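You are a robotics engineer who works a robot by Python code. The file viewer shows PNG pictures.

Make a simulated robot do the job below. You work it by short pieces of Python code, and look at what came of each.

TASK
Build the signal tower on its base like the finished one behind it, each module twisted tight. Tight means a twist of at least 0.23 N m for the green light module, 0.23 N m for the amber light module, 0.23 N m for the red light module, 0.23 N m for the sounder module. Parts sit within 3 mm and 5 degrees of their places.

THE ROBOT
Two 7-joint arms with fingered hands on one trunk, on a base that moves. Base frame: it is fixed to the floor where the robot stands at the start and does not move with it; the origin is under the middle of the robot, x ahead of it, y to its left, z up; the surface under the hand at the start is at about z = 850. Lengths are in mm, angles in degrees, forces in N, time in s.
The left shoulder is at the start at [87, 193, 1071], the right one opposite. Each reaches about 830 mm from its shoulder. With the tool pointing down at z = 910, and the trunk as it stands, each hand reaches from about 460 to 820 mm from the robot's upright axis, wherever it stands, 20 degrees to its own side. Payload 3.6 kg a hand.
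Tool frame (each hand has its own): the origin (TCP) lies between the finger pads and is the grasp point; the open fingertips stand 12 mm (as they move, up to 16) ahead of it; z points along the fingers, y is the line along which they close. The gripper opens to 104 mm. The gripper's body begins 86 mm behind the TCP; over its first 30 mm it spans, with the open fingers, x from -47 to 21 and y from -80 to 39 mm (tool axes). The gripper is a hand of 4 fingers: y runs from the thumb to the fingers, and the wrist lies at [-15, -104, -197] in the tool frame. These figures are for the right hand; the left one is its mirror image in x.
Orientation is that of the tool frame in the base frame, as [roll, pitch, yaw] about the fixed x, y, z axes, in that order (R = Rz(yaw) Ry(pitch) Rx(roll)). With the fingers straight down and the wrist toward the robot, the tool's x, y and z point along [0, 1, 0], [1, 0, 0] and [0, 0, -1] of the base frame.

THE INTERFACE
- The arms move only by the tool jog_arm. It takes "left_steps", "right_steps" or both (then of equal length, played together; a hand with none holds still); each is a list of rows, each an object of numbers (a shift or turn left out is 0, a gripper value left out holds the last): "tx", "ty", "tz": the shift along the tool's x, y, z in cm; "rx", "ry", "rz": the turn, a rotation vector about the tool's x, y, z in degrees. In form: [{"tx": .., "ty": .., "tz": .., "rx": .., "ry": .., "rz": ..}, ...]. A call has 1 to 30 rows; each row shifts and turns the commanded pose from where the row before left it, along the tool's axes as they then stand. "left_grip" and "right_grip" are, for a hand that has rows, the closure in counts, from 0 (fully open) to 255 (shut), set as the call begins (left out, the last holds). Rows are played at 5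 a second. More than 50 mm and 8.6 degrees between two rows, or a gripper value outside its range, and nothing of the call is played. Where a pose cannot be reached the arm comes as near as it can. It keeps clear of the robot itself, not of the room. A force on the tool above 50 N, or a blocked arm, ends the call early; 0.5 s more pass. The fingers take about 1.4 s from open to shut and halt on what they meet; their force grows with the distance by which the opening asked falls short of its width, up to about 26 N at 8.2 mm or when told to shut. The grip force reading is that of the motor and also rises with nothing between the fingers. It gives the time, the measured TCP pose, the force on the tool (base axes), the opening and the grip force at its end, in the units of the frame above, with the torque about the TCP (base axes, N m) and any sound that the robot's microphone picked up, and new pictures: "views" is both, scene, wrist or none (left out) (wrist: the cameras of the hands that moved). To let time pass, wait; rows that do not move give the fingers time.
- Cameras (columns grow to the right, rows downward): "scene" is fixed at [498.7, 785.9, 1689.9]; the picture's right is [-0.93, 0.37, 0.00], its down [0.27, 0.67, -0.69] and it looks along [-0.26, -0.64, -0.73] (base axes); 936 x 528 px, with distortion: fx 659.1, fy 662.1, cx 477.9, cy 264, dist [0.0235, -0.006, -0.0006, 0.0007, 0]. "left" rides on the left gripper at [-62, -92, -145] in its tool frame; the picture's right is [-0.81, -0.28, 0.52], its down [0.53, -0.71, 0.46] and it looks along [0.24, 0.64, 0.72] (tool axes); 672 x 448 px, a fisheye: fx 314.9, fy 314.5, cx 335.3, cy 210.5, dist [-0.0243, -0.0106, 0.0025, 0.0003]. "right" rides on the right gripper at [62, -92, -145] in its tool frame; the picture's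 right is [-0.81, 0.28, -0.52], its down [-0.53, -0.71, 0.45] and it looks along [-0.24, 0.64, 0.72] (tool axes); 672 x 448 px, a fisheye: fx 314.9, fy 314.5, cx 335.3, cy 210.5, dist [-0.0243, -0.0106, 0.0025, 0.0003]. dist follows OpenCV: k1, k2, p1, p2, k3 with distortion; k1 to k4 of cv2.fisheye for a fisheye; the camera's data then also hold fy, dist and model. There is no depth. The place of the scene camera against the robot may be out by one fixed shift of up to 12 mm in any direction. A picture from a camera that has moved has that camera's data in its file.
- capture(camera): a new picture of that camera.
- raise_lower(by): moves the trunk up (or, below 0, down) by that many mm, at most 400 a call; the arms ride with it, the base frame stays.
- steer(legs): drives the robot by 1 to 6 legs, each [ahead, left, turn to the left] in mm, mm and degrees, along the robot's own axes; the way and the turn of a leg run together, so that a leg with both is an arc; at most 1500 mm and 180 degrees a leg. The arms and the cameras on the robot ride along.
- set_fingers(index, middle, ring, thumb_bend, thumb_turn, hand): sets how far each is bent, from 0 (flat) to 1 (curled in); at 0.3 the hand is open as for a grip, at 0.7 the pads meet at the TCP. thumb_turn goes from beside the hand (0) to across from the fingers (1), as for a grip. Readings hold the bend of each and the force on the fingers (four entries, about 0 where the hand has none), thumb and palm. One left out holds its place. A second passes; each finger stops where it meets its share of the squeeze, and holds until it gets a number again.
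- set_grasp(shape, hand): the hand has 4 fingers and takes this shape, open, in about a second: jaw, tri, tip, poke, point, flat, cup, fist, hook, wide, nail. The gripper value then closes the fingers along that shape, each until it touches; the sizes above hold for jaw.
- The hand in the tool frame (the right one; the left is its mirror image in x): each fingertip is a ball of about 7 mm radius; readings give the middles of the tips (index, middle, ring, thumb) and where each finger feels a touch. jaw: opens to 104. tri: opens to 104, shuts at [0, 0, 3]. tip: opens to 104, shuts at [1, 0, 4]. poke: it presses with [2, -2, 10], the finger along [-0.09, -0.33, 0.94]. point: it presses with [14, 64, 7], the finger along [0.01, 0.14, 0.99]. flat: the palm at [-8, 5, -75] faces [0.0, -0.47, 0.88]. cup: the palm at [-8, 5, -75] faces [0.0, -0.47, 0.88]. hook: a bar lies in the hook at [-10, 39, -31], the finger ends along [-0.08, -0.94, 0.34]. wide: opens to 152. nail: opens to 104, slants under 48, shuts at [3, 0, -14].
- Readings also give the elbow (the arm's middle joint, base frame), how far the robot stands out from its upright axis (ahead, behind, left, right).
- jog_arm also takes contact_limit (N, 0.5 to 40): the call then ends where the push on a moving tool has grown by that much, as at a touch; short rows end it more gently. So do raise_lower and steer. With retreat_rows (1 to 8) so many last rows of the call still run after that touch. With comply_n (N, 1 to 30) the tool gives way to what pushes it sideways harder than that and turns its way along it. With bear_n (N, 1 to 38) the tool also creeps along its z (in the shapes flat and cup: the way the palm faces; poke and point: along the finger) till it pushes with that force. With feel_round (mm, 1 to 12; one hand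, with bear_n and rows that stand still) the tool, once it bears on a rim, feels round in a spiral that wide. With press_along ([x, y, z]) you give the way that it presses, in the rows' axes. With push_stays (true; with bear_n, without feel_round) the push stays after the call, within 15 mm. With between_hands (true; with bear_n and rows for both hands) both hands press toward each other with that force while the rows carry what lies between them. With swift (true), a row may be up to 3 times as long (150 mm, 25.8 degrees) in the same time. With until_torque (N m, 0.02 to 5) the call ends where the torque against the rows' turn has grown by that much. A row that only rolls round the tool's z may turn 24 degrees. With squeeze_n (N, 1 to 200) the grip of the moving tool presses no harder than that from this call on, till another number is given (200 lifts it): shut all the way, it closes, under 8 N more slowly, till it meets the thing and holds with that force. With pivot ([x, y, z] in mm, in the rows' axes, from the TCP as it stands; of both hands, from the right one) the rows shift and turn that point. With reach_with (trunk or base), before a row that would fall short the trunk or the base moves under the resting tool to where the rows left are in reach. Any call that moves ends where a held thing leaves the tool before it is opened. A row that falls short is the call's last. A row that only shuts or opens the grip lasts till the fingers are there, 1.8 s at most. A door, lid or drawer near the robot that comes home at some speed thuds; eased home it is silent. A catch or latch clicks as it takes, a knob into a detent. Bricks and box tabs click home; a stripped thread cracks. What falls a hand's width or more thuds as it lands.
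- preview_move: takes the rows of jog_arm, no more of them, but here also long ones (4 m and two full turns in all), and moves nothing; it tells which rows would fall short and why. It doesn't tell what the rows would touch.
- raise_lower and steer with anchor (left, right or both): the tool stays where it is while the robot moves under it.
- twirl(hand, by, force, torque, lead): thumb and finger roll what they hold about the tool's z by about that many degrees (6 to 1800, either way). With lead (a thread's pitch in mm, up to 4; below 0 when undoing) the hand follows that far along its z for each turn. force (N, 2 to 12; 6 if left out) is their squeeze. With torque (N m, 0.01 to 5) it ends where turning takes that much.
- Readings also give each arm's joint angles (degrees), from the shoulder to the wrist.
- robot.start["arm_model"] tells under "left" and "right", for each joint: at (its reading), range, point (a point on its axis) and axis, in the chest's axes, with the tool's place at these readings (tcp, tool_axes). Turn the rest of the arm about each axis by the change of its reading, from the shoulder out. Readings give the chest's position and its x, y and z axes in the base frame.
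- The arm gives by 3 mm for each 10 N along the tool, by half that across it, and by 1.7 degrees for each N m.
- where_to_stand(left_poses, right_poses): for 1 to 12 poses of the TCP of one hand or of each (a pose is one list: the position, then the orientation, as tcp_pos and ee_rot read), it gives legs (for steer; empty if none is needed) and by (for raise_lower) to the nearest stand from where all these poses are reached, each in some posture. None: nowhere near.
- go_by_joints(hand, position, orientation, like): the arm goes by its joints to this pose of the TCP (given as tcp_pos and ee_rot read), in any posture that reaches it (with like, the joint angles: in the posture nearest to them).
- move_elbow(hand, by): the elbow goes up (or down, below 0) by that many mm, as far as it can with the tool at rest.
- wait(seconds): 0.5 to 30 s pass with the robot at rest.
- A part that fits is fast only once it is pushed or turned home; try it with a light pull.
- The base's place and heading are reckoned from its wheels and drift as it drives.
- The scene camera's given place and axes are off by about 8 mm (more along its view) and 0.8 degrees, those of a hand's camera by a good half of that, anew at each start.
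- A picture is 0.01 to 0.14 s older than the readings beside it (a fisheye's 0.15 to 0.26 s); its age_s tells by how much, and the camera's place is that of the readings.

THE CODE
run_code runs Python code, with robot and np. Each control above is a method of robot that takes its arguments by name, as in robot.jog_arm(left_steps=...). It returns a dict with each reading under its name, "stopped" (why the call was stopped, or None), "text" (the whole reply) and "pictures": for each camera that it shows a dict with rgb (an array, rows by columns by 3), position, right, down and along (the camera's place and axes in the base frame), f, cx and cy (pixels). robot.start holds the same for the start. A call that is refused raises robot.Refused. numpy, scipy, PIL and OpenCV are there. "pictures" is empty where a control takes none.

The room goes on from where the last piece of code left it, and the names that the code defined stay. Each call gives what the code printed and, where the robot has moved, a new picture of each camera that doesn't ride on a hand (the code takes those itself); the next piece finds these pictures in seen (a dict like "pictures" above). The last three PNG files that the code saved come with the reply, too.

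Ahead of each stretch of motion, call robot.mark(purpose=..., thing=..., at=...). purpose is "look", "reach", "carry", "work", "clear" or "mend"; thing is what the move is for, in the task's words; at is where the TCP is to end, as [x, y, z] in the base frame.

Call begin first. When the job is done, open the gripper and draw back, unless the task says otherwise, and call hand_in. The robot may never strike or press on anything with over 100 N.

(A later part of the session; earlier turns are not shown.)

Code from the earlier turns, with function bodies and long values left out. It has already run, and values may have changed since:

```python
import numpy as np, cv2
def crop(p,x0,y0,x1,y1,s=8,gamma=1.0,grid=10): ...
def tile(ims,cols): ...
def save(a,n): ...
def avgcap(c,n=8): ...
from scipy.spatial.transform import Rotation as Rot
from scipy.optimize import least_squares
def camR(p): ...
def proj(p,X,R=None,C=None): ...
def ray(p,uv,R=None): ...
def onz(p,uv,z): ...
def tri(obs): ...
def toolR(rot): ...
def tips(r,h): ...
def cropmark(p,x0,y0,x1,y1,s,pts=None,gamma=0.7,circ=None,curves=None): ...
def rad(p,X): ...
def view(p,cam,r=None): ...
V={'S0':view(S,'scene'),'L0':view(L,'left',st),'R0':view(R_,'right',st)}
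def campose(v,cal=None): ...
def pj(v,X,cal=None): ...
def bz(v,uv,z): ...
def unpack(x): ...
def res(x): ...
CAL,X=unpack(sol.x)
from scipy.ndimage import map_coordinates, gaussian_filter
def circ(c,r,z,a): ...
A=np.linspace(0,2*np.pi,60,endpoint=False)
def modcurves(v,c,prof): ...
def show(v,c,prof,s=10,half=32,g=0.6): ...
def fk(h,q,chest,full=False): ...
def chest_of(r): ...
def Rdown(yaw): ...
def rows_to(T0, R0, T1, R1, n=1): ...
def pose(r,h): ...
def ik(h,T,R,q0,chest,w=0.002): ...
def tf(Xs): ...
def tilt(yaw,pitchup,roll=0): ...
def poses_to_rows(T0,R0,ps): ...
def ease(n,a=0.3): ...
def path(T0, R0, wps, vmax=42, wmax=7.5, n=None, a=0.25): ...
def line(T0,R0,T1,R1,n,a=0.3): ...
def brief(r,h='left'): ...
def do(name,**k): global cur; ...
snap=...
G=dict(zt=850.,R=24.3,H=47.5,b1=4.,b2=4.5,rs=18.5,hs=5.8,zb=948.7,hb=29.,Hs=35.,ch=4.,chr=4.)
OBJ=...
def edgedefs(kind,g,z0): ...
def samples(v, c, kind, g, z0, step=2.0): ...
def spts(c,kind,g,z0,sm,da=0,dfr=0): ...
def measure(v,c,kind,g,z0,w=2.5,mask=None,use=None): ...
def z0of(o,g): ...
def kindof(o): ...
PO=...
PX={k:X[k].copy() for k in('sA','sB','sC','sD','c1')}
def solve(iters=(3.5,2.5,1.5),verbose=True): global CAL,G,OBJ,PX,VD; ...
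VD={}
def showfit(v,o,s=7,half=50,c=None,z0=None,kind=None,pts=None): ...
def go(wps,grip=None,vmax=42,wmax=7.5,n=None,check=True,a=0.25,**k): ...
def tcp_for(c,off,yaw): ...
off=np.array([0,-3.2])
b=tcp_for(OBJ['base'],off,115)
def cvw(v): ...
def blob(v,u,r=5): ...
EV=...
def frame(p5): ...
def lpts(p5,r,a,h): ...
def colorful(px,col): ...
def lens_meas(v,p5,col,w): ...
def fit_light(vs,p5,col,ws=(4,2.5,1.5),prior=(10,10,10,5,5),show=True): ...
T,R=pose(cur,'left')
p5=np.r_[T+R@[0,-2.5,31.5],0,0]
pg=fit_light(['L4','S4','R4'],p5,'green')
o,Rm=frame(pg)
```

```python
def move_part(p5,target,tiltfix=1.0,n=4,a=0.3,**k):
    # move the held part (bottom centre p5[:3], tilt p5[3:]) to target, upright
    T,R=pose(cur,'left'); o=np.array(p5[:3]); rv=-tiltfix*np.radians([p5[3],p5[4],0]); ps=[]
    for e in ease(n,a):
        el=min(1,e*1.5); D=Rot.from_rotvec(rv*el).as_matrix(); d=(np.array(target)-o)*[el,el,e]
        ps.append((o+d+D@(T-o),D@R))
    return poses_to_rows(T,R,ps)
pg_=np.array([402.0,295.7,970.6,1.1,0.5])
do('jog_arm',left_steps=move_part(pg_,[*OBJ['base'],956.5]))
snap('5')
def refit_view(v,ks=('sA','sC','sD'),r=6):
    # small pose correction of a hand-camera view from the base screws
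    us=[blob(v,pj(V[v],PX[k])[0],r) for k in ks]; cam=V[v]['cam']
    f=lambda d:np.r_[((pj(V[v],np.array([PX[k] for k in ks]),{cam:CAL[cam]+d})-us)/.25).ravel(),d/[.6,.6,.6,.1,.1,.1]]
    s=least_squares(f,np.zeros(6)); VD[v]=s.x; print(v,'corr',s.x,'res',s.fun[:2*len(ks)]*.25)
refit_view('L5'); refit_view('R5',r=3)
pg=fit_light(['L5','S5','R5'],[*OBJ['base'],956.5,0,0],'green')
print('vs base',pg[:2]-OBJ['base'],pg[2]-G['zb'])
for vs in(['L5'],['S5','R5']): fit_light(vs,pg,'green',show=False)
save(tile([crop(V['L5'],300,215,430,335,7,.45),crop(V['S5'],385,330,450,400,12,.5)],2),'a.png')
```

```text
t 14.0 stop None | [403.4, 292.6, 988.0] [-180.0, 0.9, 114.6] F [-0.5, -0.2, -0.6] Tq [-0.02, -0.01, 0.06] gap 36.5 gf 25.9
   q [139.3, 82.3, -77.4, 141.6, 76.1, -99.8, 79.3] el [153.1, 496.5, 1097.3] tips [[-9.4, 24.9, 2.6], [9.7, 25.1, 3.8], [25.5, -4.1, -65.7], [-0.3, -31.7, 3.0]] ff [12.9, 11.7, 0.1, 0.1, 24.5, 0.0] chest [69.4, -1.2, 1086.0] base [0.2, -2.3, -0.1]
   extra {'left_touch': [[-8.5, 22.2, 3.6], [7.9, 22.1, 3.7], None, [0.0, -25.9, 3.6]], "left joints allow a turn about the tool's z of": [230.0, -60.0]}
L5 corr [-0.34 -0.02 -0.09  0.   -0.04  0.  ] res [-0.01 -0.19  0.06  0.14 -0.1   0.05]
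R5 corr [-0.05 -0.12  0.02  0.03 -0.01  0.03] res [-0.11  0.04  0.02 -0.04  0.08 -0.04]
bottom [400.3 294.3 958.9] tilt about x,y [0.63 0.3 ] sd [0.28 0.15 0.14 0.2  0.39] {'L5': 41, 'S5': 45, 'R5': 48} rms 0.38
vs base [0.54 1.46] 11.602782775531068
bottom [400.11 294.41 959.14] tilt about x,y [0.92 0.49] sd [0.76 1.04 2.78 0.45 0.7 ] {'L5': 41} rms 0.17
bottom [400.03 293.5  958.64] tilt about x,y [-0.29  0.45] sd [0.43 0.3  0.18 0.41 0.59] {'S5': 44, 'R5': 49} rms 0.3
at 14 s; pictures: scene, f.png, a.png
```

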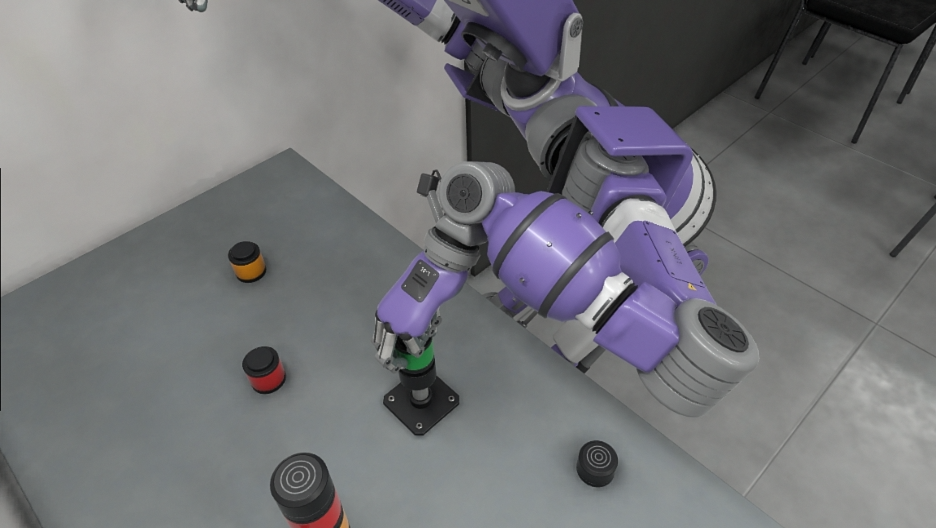

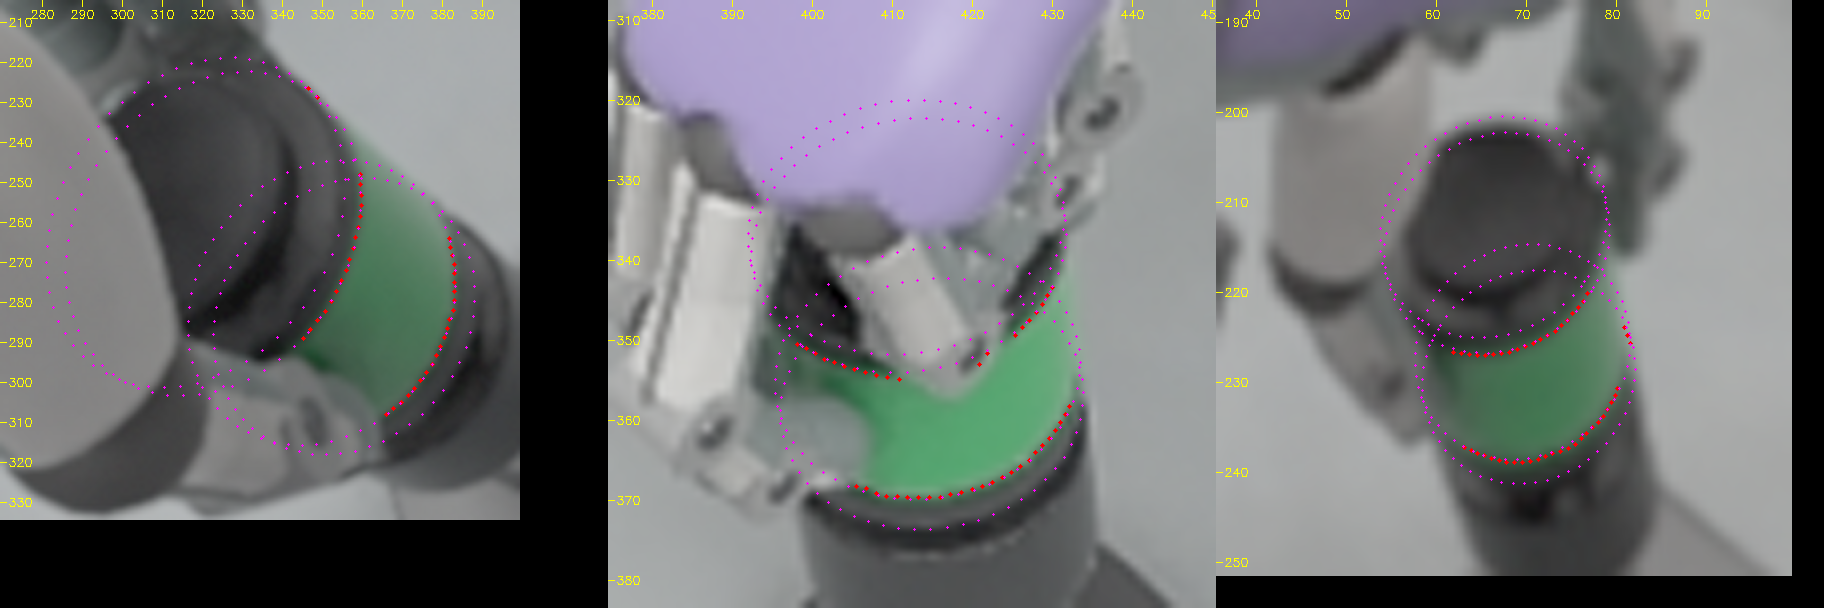

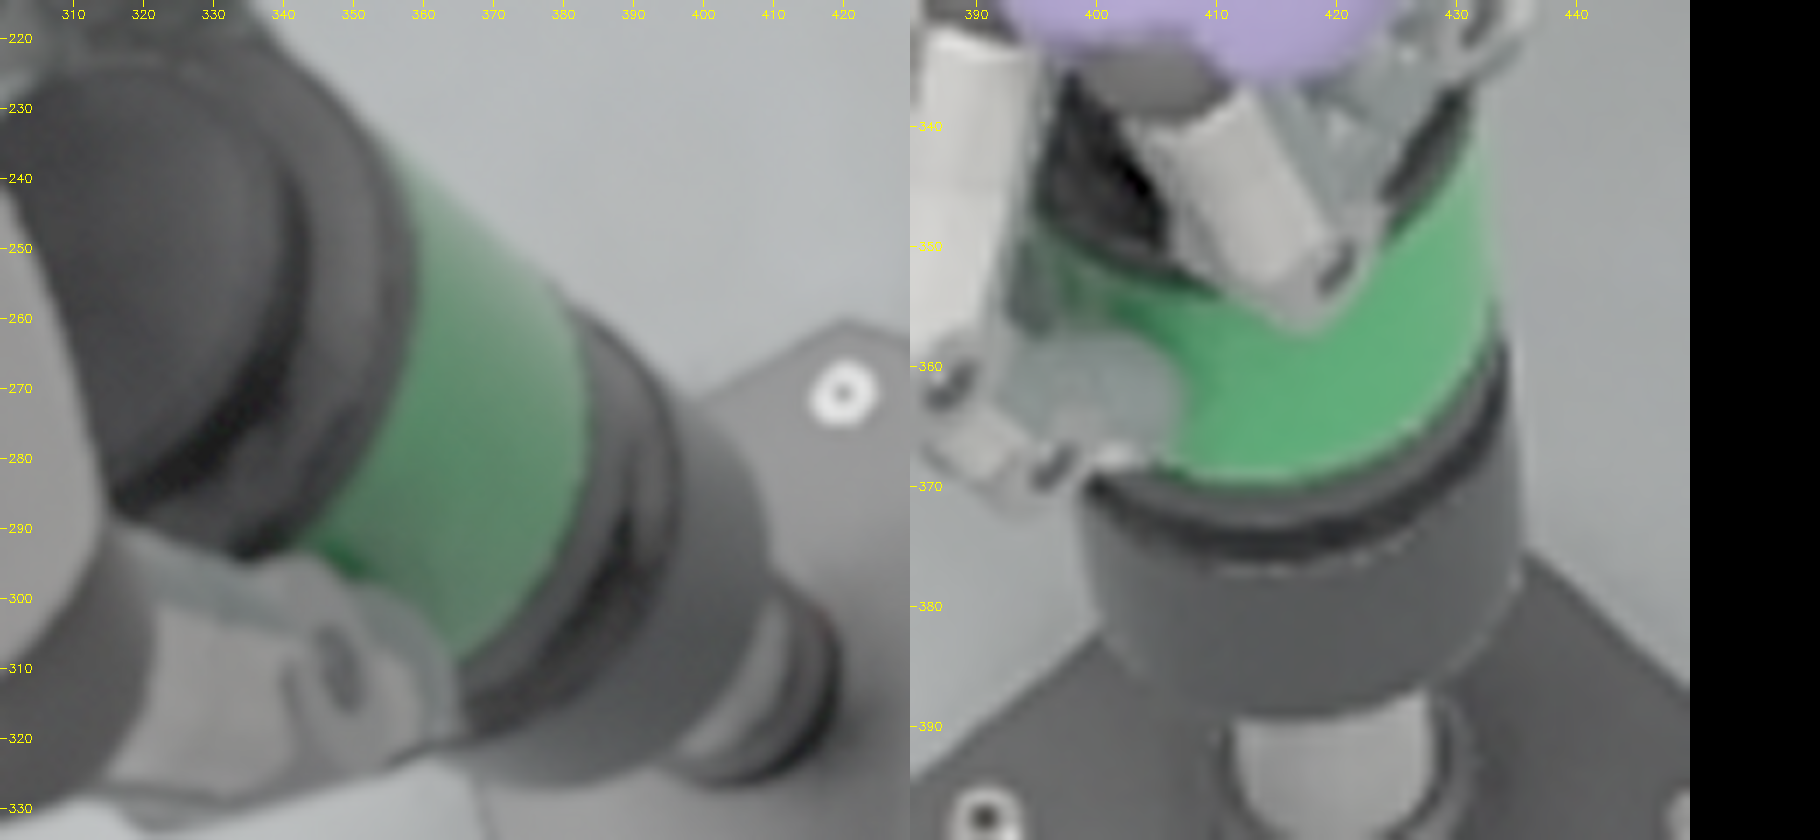

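```python
def world_rows(ds):
    T,R=pose(cur,'left'); return [dict(zip(('tx','ty','tz'),map(float,R.T@np.array(d)/10))) for d in ds]
robot.mark(purpose='carry',thing='green light module',at=[403,291.5,976])
do('jog_arm',left_steps=world_rows([[-.25,-.7,-2],[-.15,-.5,-2]]+[[0,0,-1.2]]*10),contact_limit=4)
def look(tag,col,z,zs=None):
    snap(tag)
    try: refit_view('L'+tag)
    except Exception as e: print('no refit',e)
    p=fit_light(['L'+tag,'S'+tag,'R'+tag],[*OBJ['base'],z,0,0],col)
    print('vs base',p[:2]-OBJ['base'],'above base shoulder',p[2]-G['zb']); return p
pg=look('6','green',cur['left_tcp_pos'][2]-30)
save(tile([crop(V['L6'],300,215,430,335,7,.45),crop(V['S6'],385,330,450,400,12,.5)],2),'a.png')
```

```text
t 16.5 stop stopped in row 10 (left hand): the force on the tool changed by as much as was asked; the commanded pose now lies on the row's line, as far along as the tool got | [402.1, 292.1, 979.7] [-180.0, 0.9, 114.6] F [-0.7, 0.6, 0.6] Tq [0.04, -0.06, 0.05] gap 36.4 gf 26.6
   q [137.9, 82.7, -78.0, 142.6, 74.5, -98.9, 80.2] el [151.5, 496.9, 1099.5] tips [[-9.4, 24.9, 2.6], [9.7, 25.1, 3.8], [25.5, -4.1, -65.7], [-0.3, -31.7, 3.0]] ff [12.9, 12.5, 0.0, 0.0, 24.7, 0.0] chest [69.3, -1.2, 1086.0] base [0.2, -2.3, -0.1]
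   extra {'left_touch': [[-8.1, 22.5, 4.1], [8.0, 22.4, 3.6], None, [0.5, -26.4, 2.9]], "left joints allow a turn about the tool's z of": [240.0, -90.0], 'stopped in row 10 (left hand)': "the force on the tool changed by as much as was asked; the commanded pose now lies on the row's line, as far along as the tool got"}
L6 corr [-0.55 -0.18 -0.19  0.01 -0.08 -0.01] res [-0.07 -0.25  0.01  0.22 -0.03  0.02]
bottom [399.96 292.81 948.68] tilt about x,y [ 0.44 -0.02] sd [0.31 0.16 0.15 0.22 0.41] {'L6': 40, 'S6': 46, 'R6': 47} rms 0.53
vs base [ 0.21 -0.02] above base shoulder 1.3828211640577592
at 16 s; pictures: scene, f.png, a.png
```

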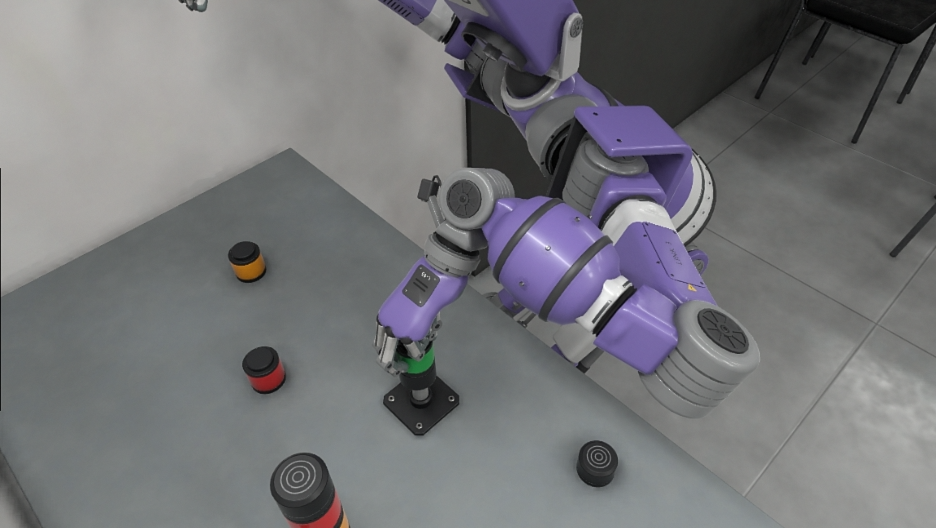

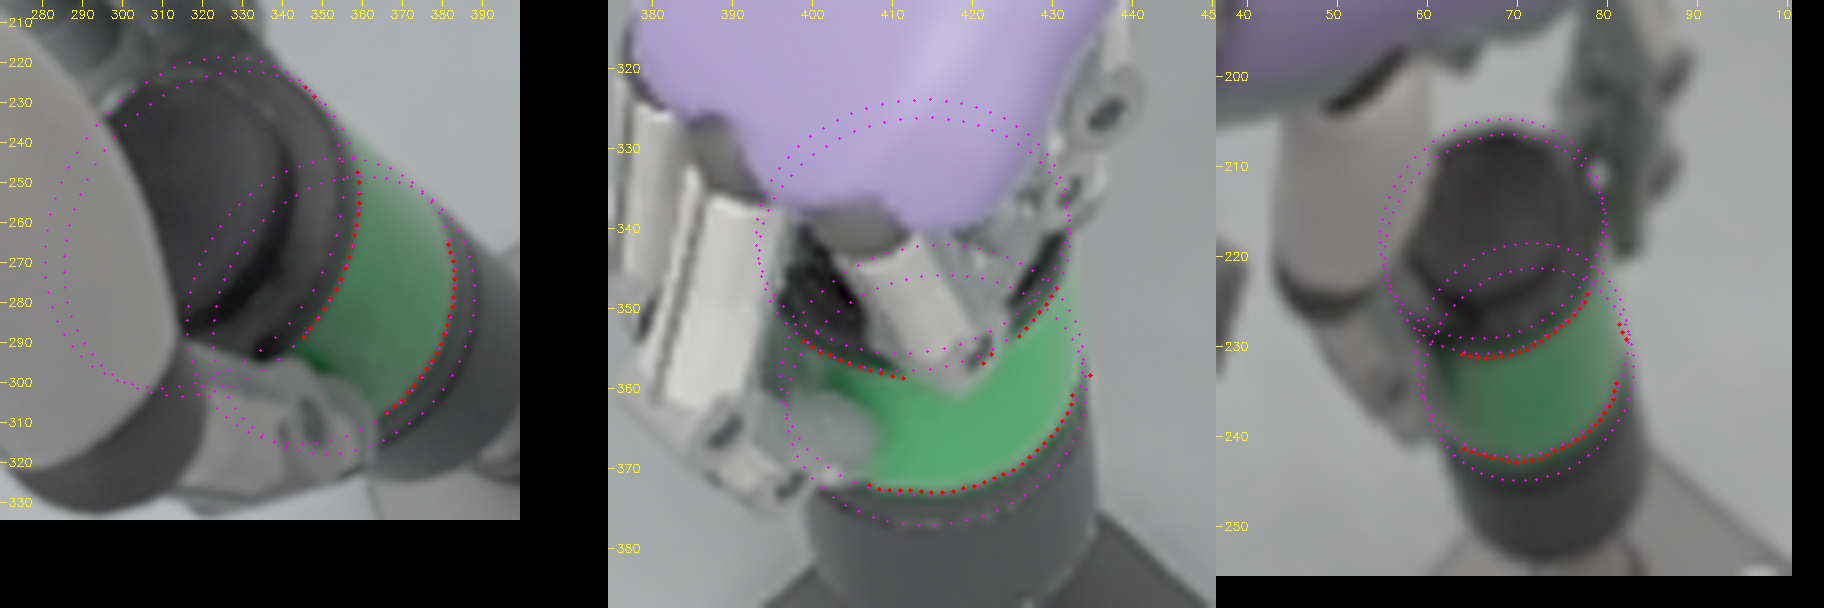

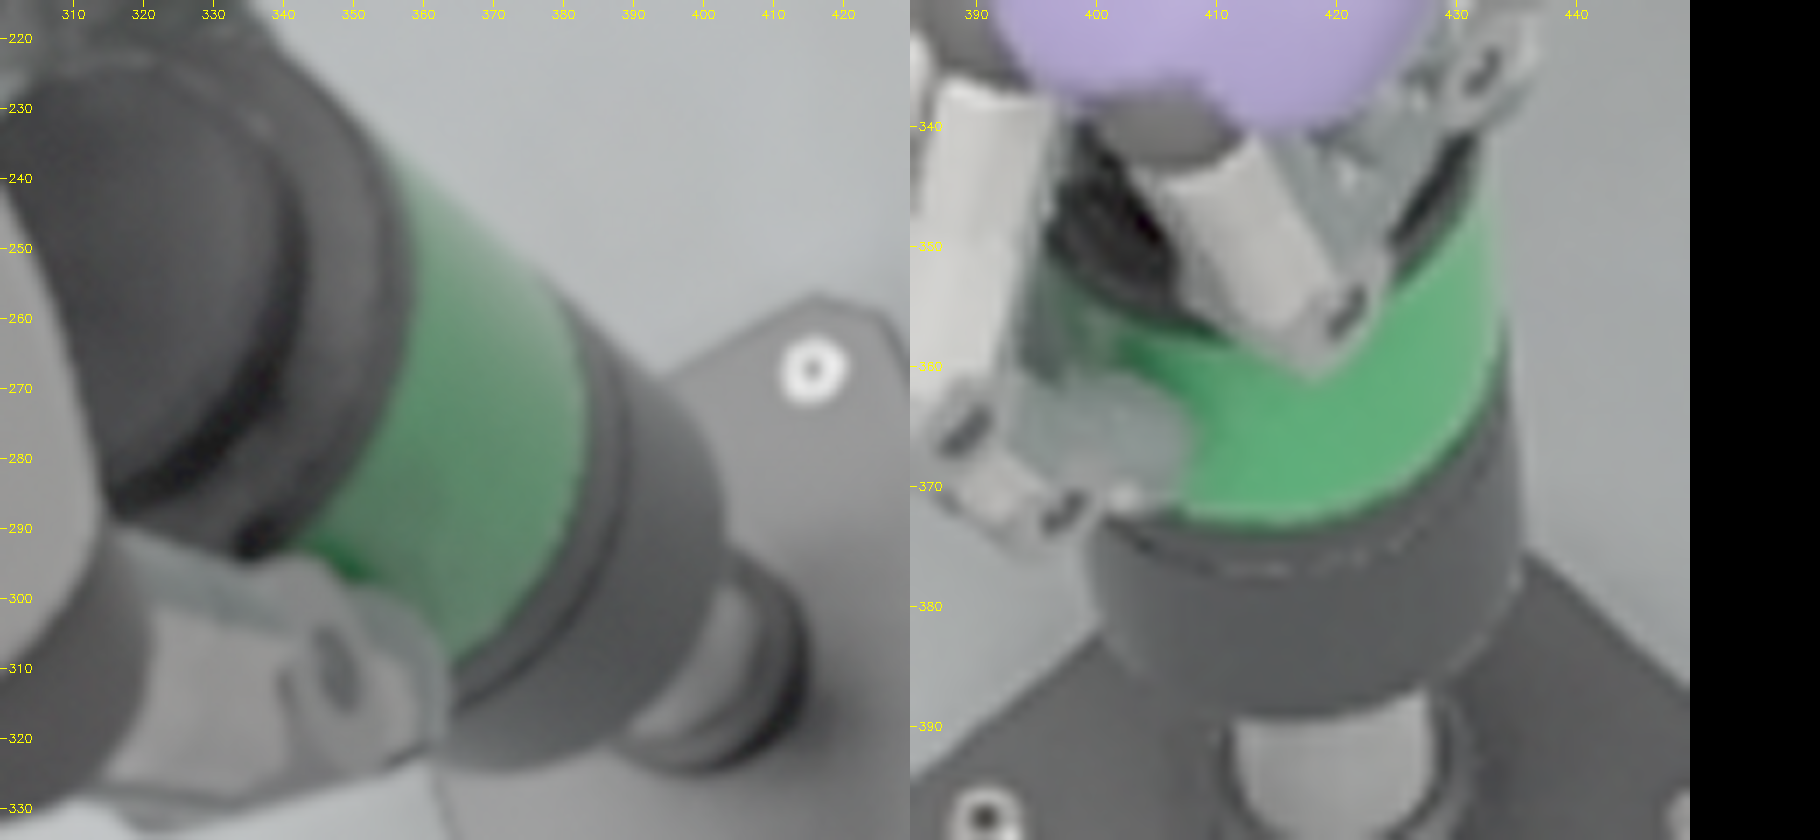

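```python
def yaw_of(r): R=toolR(r['left_ee_rot']); return np.degrees(np.arctan2(R[1,0],R[0,0]))
def twist(steps,piv,hold=0,**k):
    T,R=pose(cur,'left'); ax=R.T@np.array([0,0,-1.]); y0=yaw_of(cur)
    rows=[dict(rx=float(ax[0]*s),ry=float(ax[1]*s),rz=float(ax[2]*s)) for s in list(steps)+[0]*hold]
    r=do('jog_arm',left_steps=rows,pivot=[float(piv[0]),float(piv[1]),float(piv[2])],**k)
    T2,R2=pose(r,'left'); lever=R2@np.array(piv); F=np.array(r.get('left_mean force',r['left_contact_force']))
    print('turned',round(y0-yaw_of(r),1),'dz',round(T2[2]-T[2],2),'axis torque',round(r['left_torque'][2]-np.cross(lever/1000,F)[2],3))
    return r
robot.mark(purpose='work',thing='green light module',at=list(cur['left_tcp_pos']))
piv=[0.9,-1.9,3.5]
twist([2.5]*30,piv,bear_n=4,until_torque=0.12)
pg=look('7','green',948.5)
save(tile([crop(V['L7'],300,215,430,335,7,.45),crop(V['S7'],385,330,450,400,12,.5)],2),'a.png')
```

```text
t 22.9 stop None | [403.1, 289.9, 977.4] [179.8, 0.9, 40.0] F [4.6, 2.4, 1.5] Tq [0.07, 0.01, 0.12] gap 36.9 gf 25.7
   q [130.9, 91.8, -76.2, 122.8, 112.9, -72.0, -17.1] el [104.0, 504.6, 1085.7] tips [[-8.1, 24.1, 4.1], [8.5, 24.7, 3.9], [25.5, -4.1, -65.7], [-0.3, -31.7, 3.0]] ff [14.3, 13.9, 0.0, 0.0, 24.3, 0.0] chest [69.7, -1.1, 1086.0] base [0.2, -2.3, -0.1]
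   extra {'left_touch': [[-7.1, 21.6, 4.0], [6.6, 21.8, 4.2], None, [-0.2, -27.4, 3.1]], "left joints allow a turn about the tool's z of": [170.0, -160.0]}
turned 74.6 dz -2.3 axis torque 0.131
L7 corr [ 0.47 -2.77 -5.02  0.03 -0.34 -0.37] res [-5.64 -0.    3.26 -1.    2.15  0.83]
bottom [403.94 291.   947.56] tilt about x,y [-1.22 -4.29] sd [0.28 0.25 0.19 0.34 0.53] {'L7': 17, 'S7': 48, 'R7': 40} rms 0.76
vs base [ 4.18 -1.83] above base shoulder 0.2661065950057946
at 23 s; pictures: scene, f.png, a.png
```

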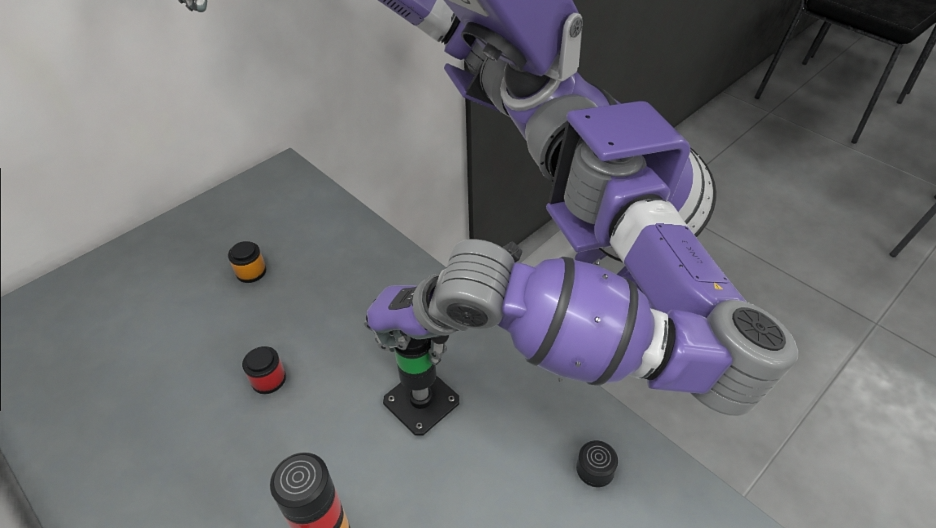

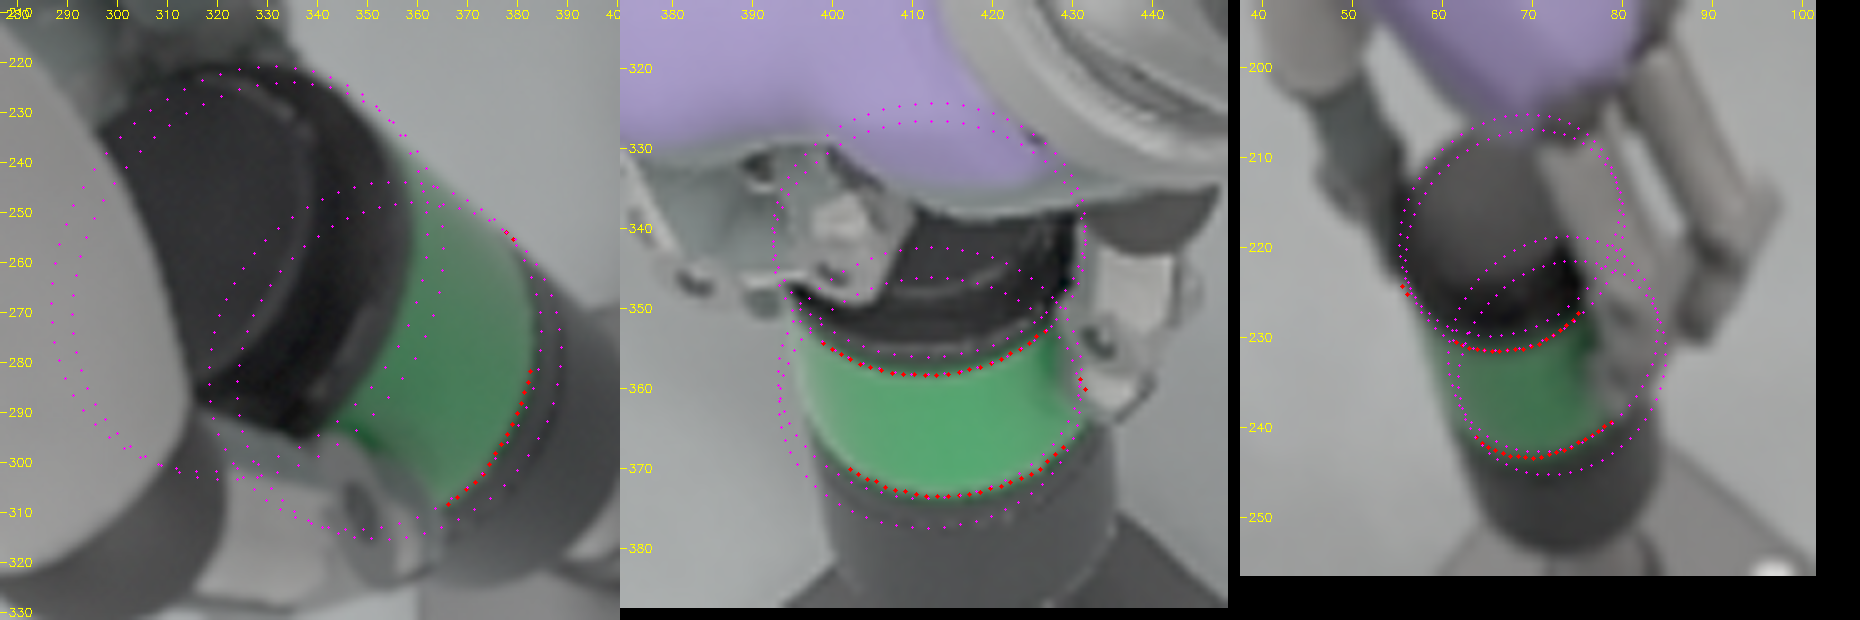

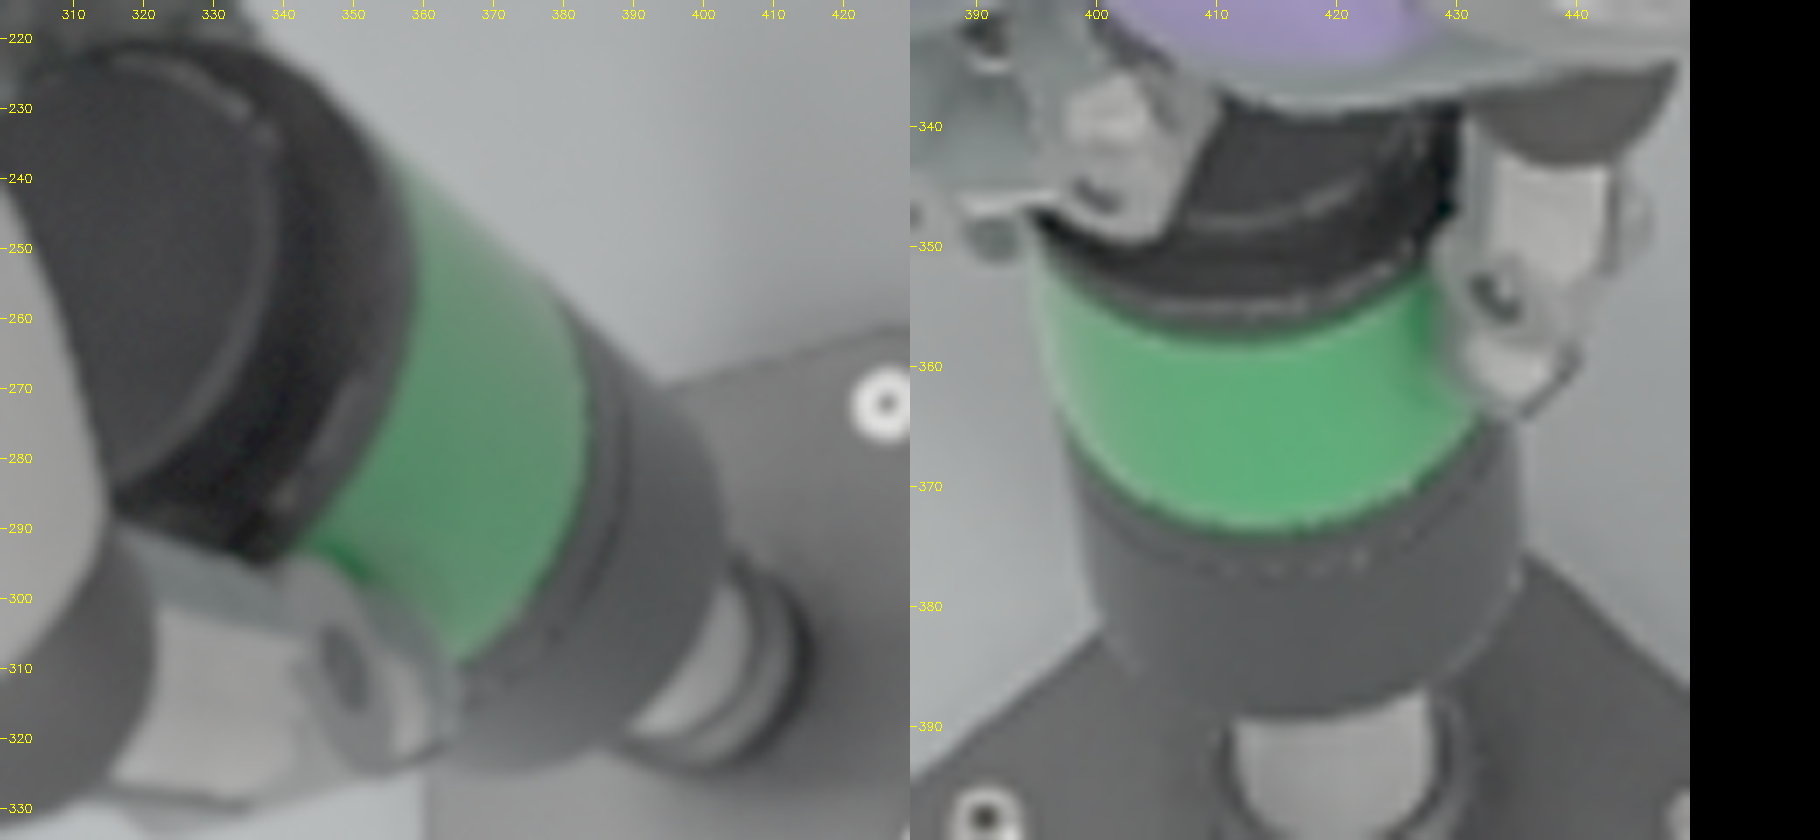

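```python
def refit_view(v,ks=None,r=6):
    cam=V[v]['cam']; VD.pop(v,None); good=[]; us=[]
    for k in ('sA','sB','sC','sD'):
        u0=pj(V[v],PX[k])[0]; H,W=V[v]['rgb'].shape[:2]
        if not(12<u0[0]<W-12 and 12<u0[1]<H-12): continue
        rr=max(3,int(round(6.3*315/np.linalg.norm(PX[k]-V[v]['position']))))
        try: u=blob(v,u0,rr)
        except Exception: continue
        if not np.all(np.isfinite(u)): continue
        img=V[v]['rgbf'].mean(2); yy,xx=np.mgrid[:H,:W]; d=np.hypot(xx-u[0],yy-u[1])
        inner=img[(d<rr*.6)]; ring=img[(d>rr)&(d<rr+1.5)]
        if np.linalg.norm(u-u0)<3.5 and np.median(inner)>np.percentile(ring,85)+25: good.append(k); us.append(u)
    if not good: print(v,'no screws'); return
    f=lambda d:np.r_[((pj(V[v],np.array([PX[k] for k in good]),{cam:CAL[cam]+d})-us)/.25).ravel(),d/[.6,.6,.6,.1,.1,.1]]
    s=least_squares(f,np.zeros(6)); VD[v]=s.x; print(v,good,'corr',s.x,'res',s.fun[:2*len(good)]*.25)
refit_view('L7'); refit_view('R7')
pg=fit_light(['L7','S7','R7'],[*OBJ['base'],948,0,0],'green',ws=(2.5,1.5)); print(pg[:2]-OBJ['base'],pg[2]-G['zb'])
piv=[0.2,-2.4,3.5]
twist([1.5]*30,piv,bear_n=4,until_torque=0.2)
print(cur['text'][:600])
```

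```text
L7 ['sD'] corr [ 1.36 -0.93 -0.23  0.12  0.19 -0.08] res [ 0.23 -0.14]
R7 ['sA', 'sC', 'sD'] corr [ 0.03 -0.11  0.03  0.03  0.01  0.02] res [-0.05  0.07 -0.21 -0.04  0.25 -0.07]
bottom [401.03 292.37 948.24] tilt about x,y [-0.13 -0.3 ] sd [0.17 0.24 0.2  0.32 0.2 ] {'L7': 45, 'S7': 55, 'R7': 40} rms 0.63
[ 1.27 -0.47] 0.9431418856723894
t 27.0 stop stopped in row 15 (left hand): the torque grew by the amount asked; the commanded pose is now the measured one | [402.9, 289.8, 977.3] [179.8, 0.7, 21.6] F [0.6, 1.2, 1.2] Tq [0.02, 0.01, 0.29] gap 36.8 gf 26.1
   q [128.7, 87.5, -75.4, 115.5, 122.1, -78.0, -37.6] el [128.5, 502.8, 1084.6] tips [[-8.1, 24.1, 4.1], [8.5, 24.7, 3.9], [25.5, -4.1, -65.7], [-1.2, -32.0, 2.8]] ff [12.9, 13.0, 0.0, 0.1, 25.2, 0.0] chest [69.4, -1.2, 1086.0] base [0.2, -2.3, -0.1]
   extra {'left_touch': [[-7.8, 21.1, 4.1], [7.9, 20.7, 3.6], None, [-1.1, -26.9, 3.0]], "left joints allow a turn about the tool's z of": [150.0, -180.0], 'stopped in row 15 (left hand)': 'the torque grew by the amount asked; the commanded pose is now the measured one'}
turned 18.4 dz -0.1 axis torque 0.292
t: 27.0
left_tcp_pos: [402.9, 289.8, 977.3]
left_ee_rot: [179.8, 0.7, 21.6]
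left_contact_force: [0.6, 1.2, 1.2]
left_torque: [0.02, 0.01, 0.29]
left_finger_gap: 36.8
left_grasp_force: 26.1
left_shape: tri
left_bend: [0.56, 0.56, 1.0, 0.55, 1.0]
left_finger forces: [12.9, 13.0, 0.0, 0.1, 25.2, 0.0]
left_fingertips: [[-8.1, 24.1, 4.1], [8.5, 24.7, 3.9], [25.5, -4.1, -65.7], [-1.2, -32.0, 2.8]]
left_touch: [[-7.8, 21.1, 4.1], [7.9, 20.7, 3.6], -, [-1.1, -26.9, 3.0]]
left_joint angles: [128.7, 87.5, -75.4, 115.5, 122.1, -78.0, -37.6]
left_elbow: [128.5, 502.8, 1084.6]
right_tcp_pos: [480.6, -47.6,
at 27 s; pictures: scene, f.png
```

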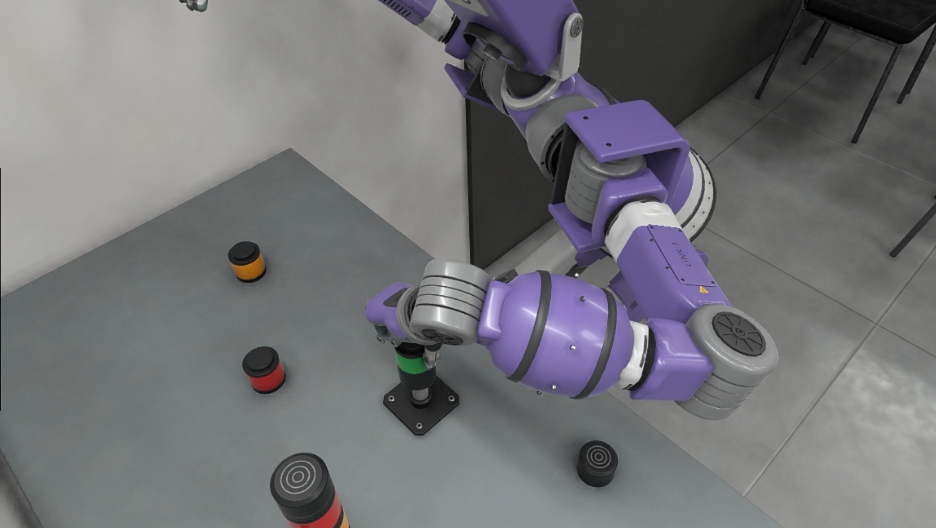

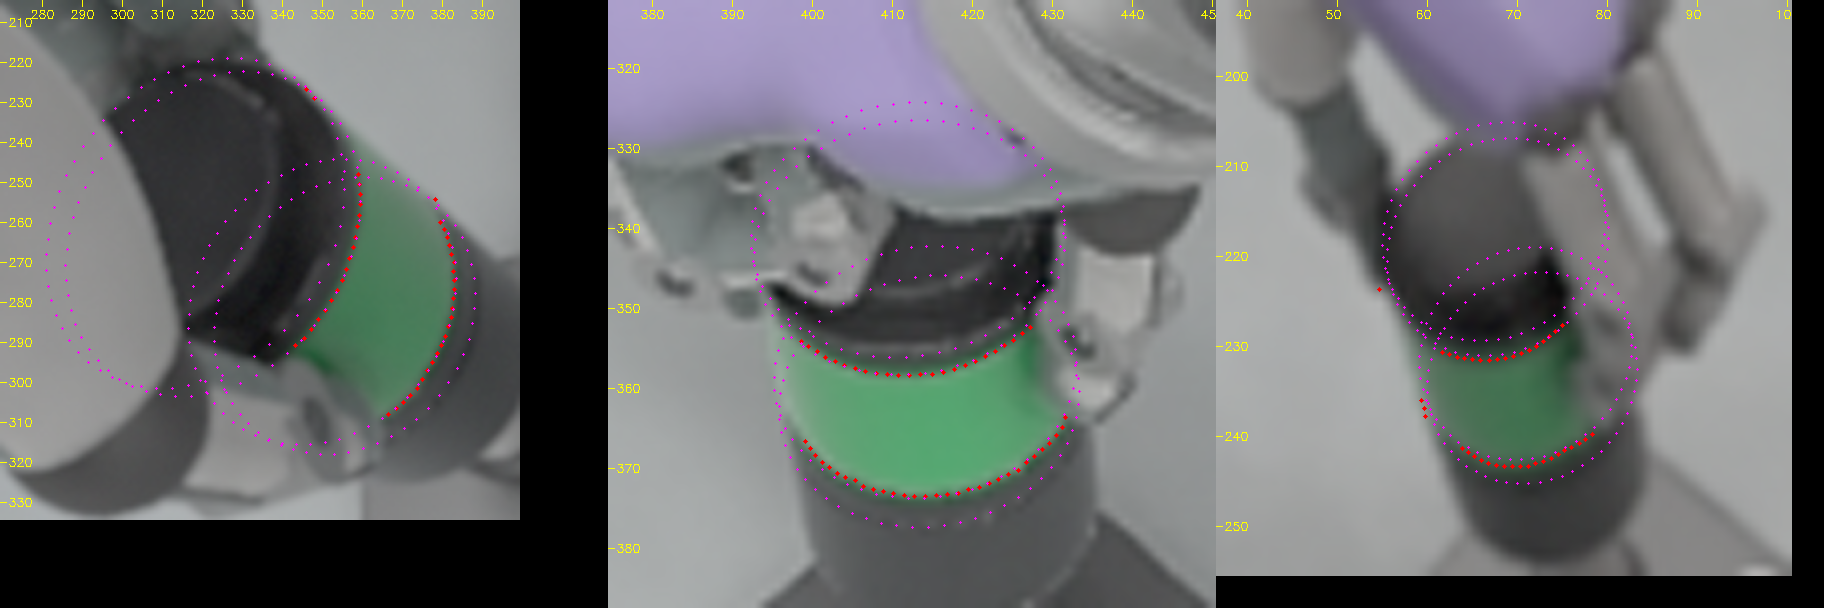

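```python
twist([0.75]*10,piv,bear_n=4,until_torque=0.08)
pg=look('8','green',948)
save(tile([crop(V['L8'],300,215,430,335,7,.45),crop(V['S8'],385,330,450,400,12,.5)],2),'a.png')
```

```text
t 28.0 stop stopped in row 3 (left hand): the torque grew by the amount asked; the commanded pose is now the measured one | [402.9, 289.8, 977.3] [179.8, 0.5, 21.4] F [-0.2, -0.5, 0.3] Tq [0.01, -0.03, 0.31] gap 36.8 gf 26.0
   q [128.6, 87.5, -75.3, 115.5, 122.2, -78.1, -37.9] el [128.5, 502.8, 1084.6] tips [[-8.1, 24.1, 4.1], [8.5, 24.7, 3.9], [25.5, -4.1, -65.7], [-1.2, -32.0, 2.8]] ff [13.1, 13.1, 0.0, 0.0, 25.2, 0.0] chest [69.4, -1.2, 1086.0] base [0.2, -2.3, -0.1]
   extra {'left_touch': [[-8.0, 20.5, 4.8], [8.5, 20.8, 3.9], None, [-1.4, -27.6, 2.8]], "left joints allow a turn about the tool's z of": [150.0, -180.0], 'stopped in row 3 (left hand)': 'the torque grew by the amount asked; the commanded pose is now the measured one'}
turned 0.2 dz 0.0 axis torque 0.309
L8 no screws
bottom [399.6  291.19 947.3 ] tilt about x,y [-0.11  2.07] sd [0.34 0.29 0.25 0.37 0.44] {'L8': 17, 'S8': 42, 'R8': 28} rms 0.69
vs base [-0.16 -1.64] above base shoulder 0.007896415901882392
at 28 s; pictures: scene, f.png, a.png
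```

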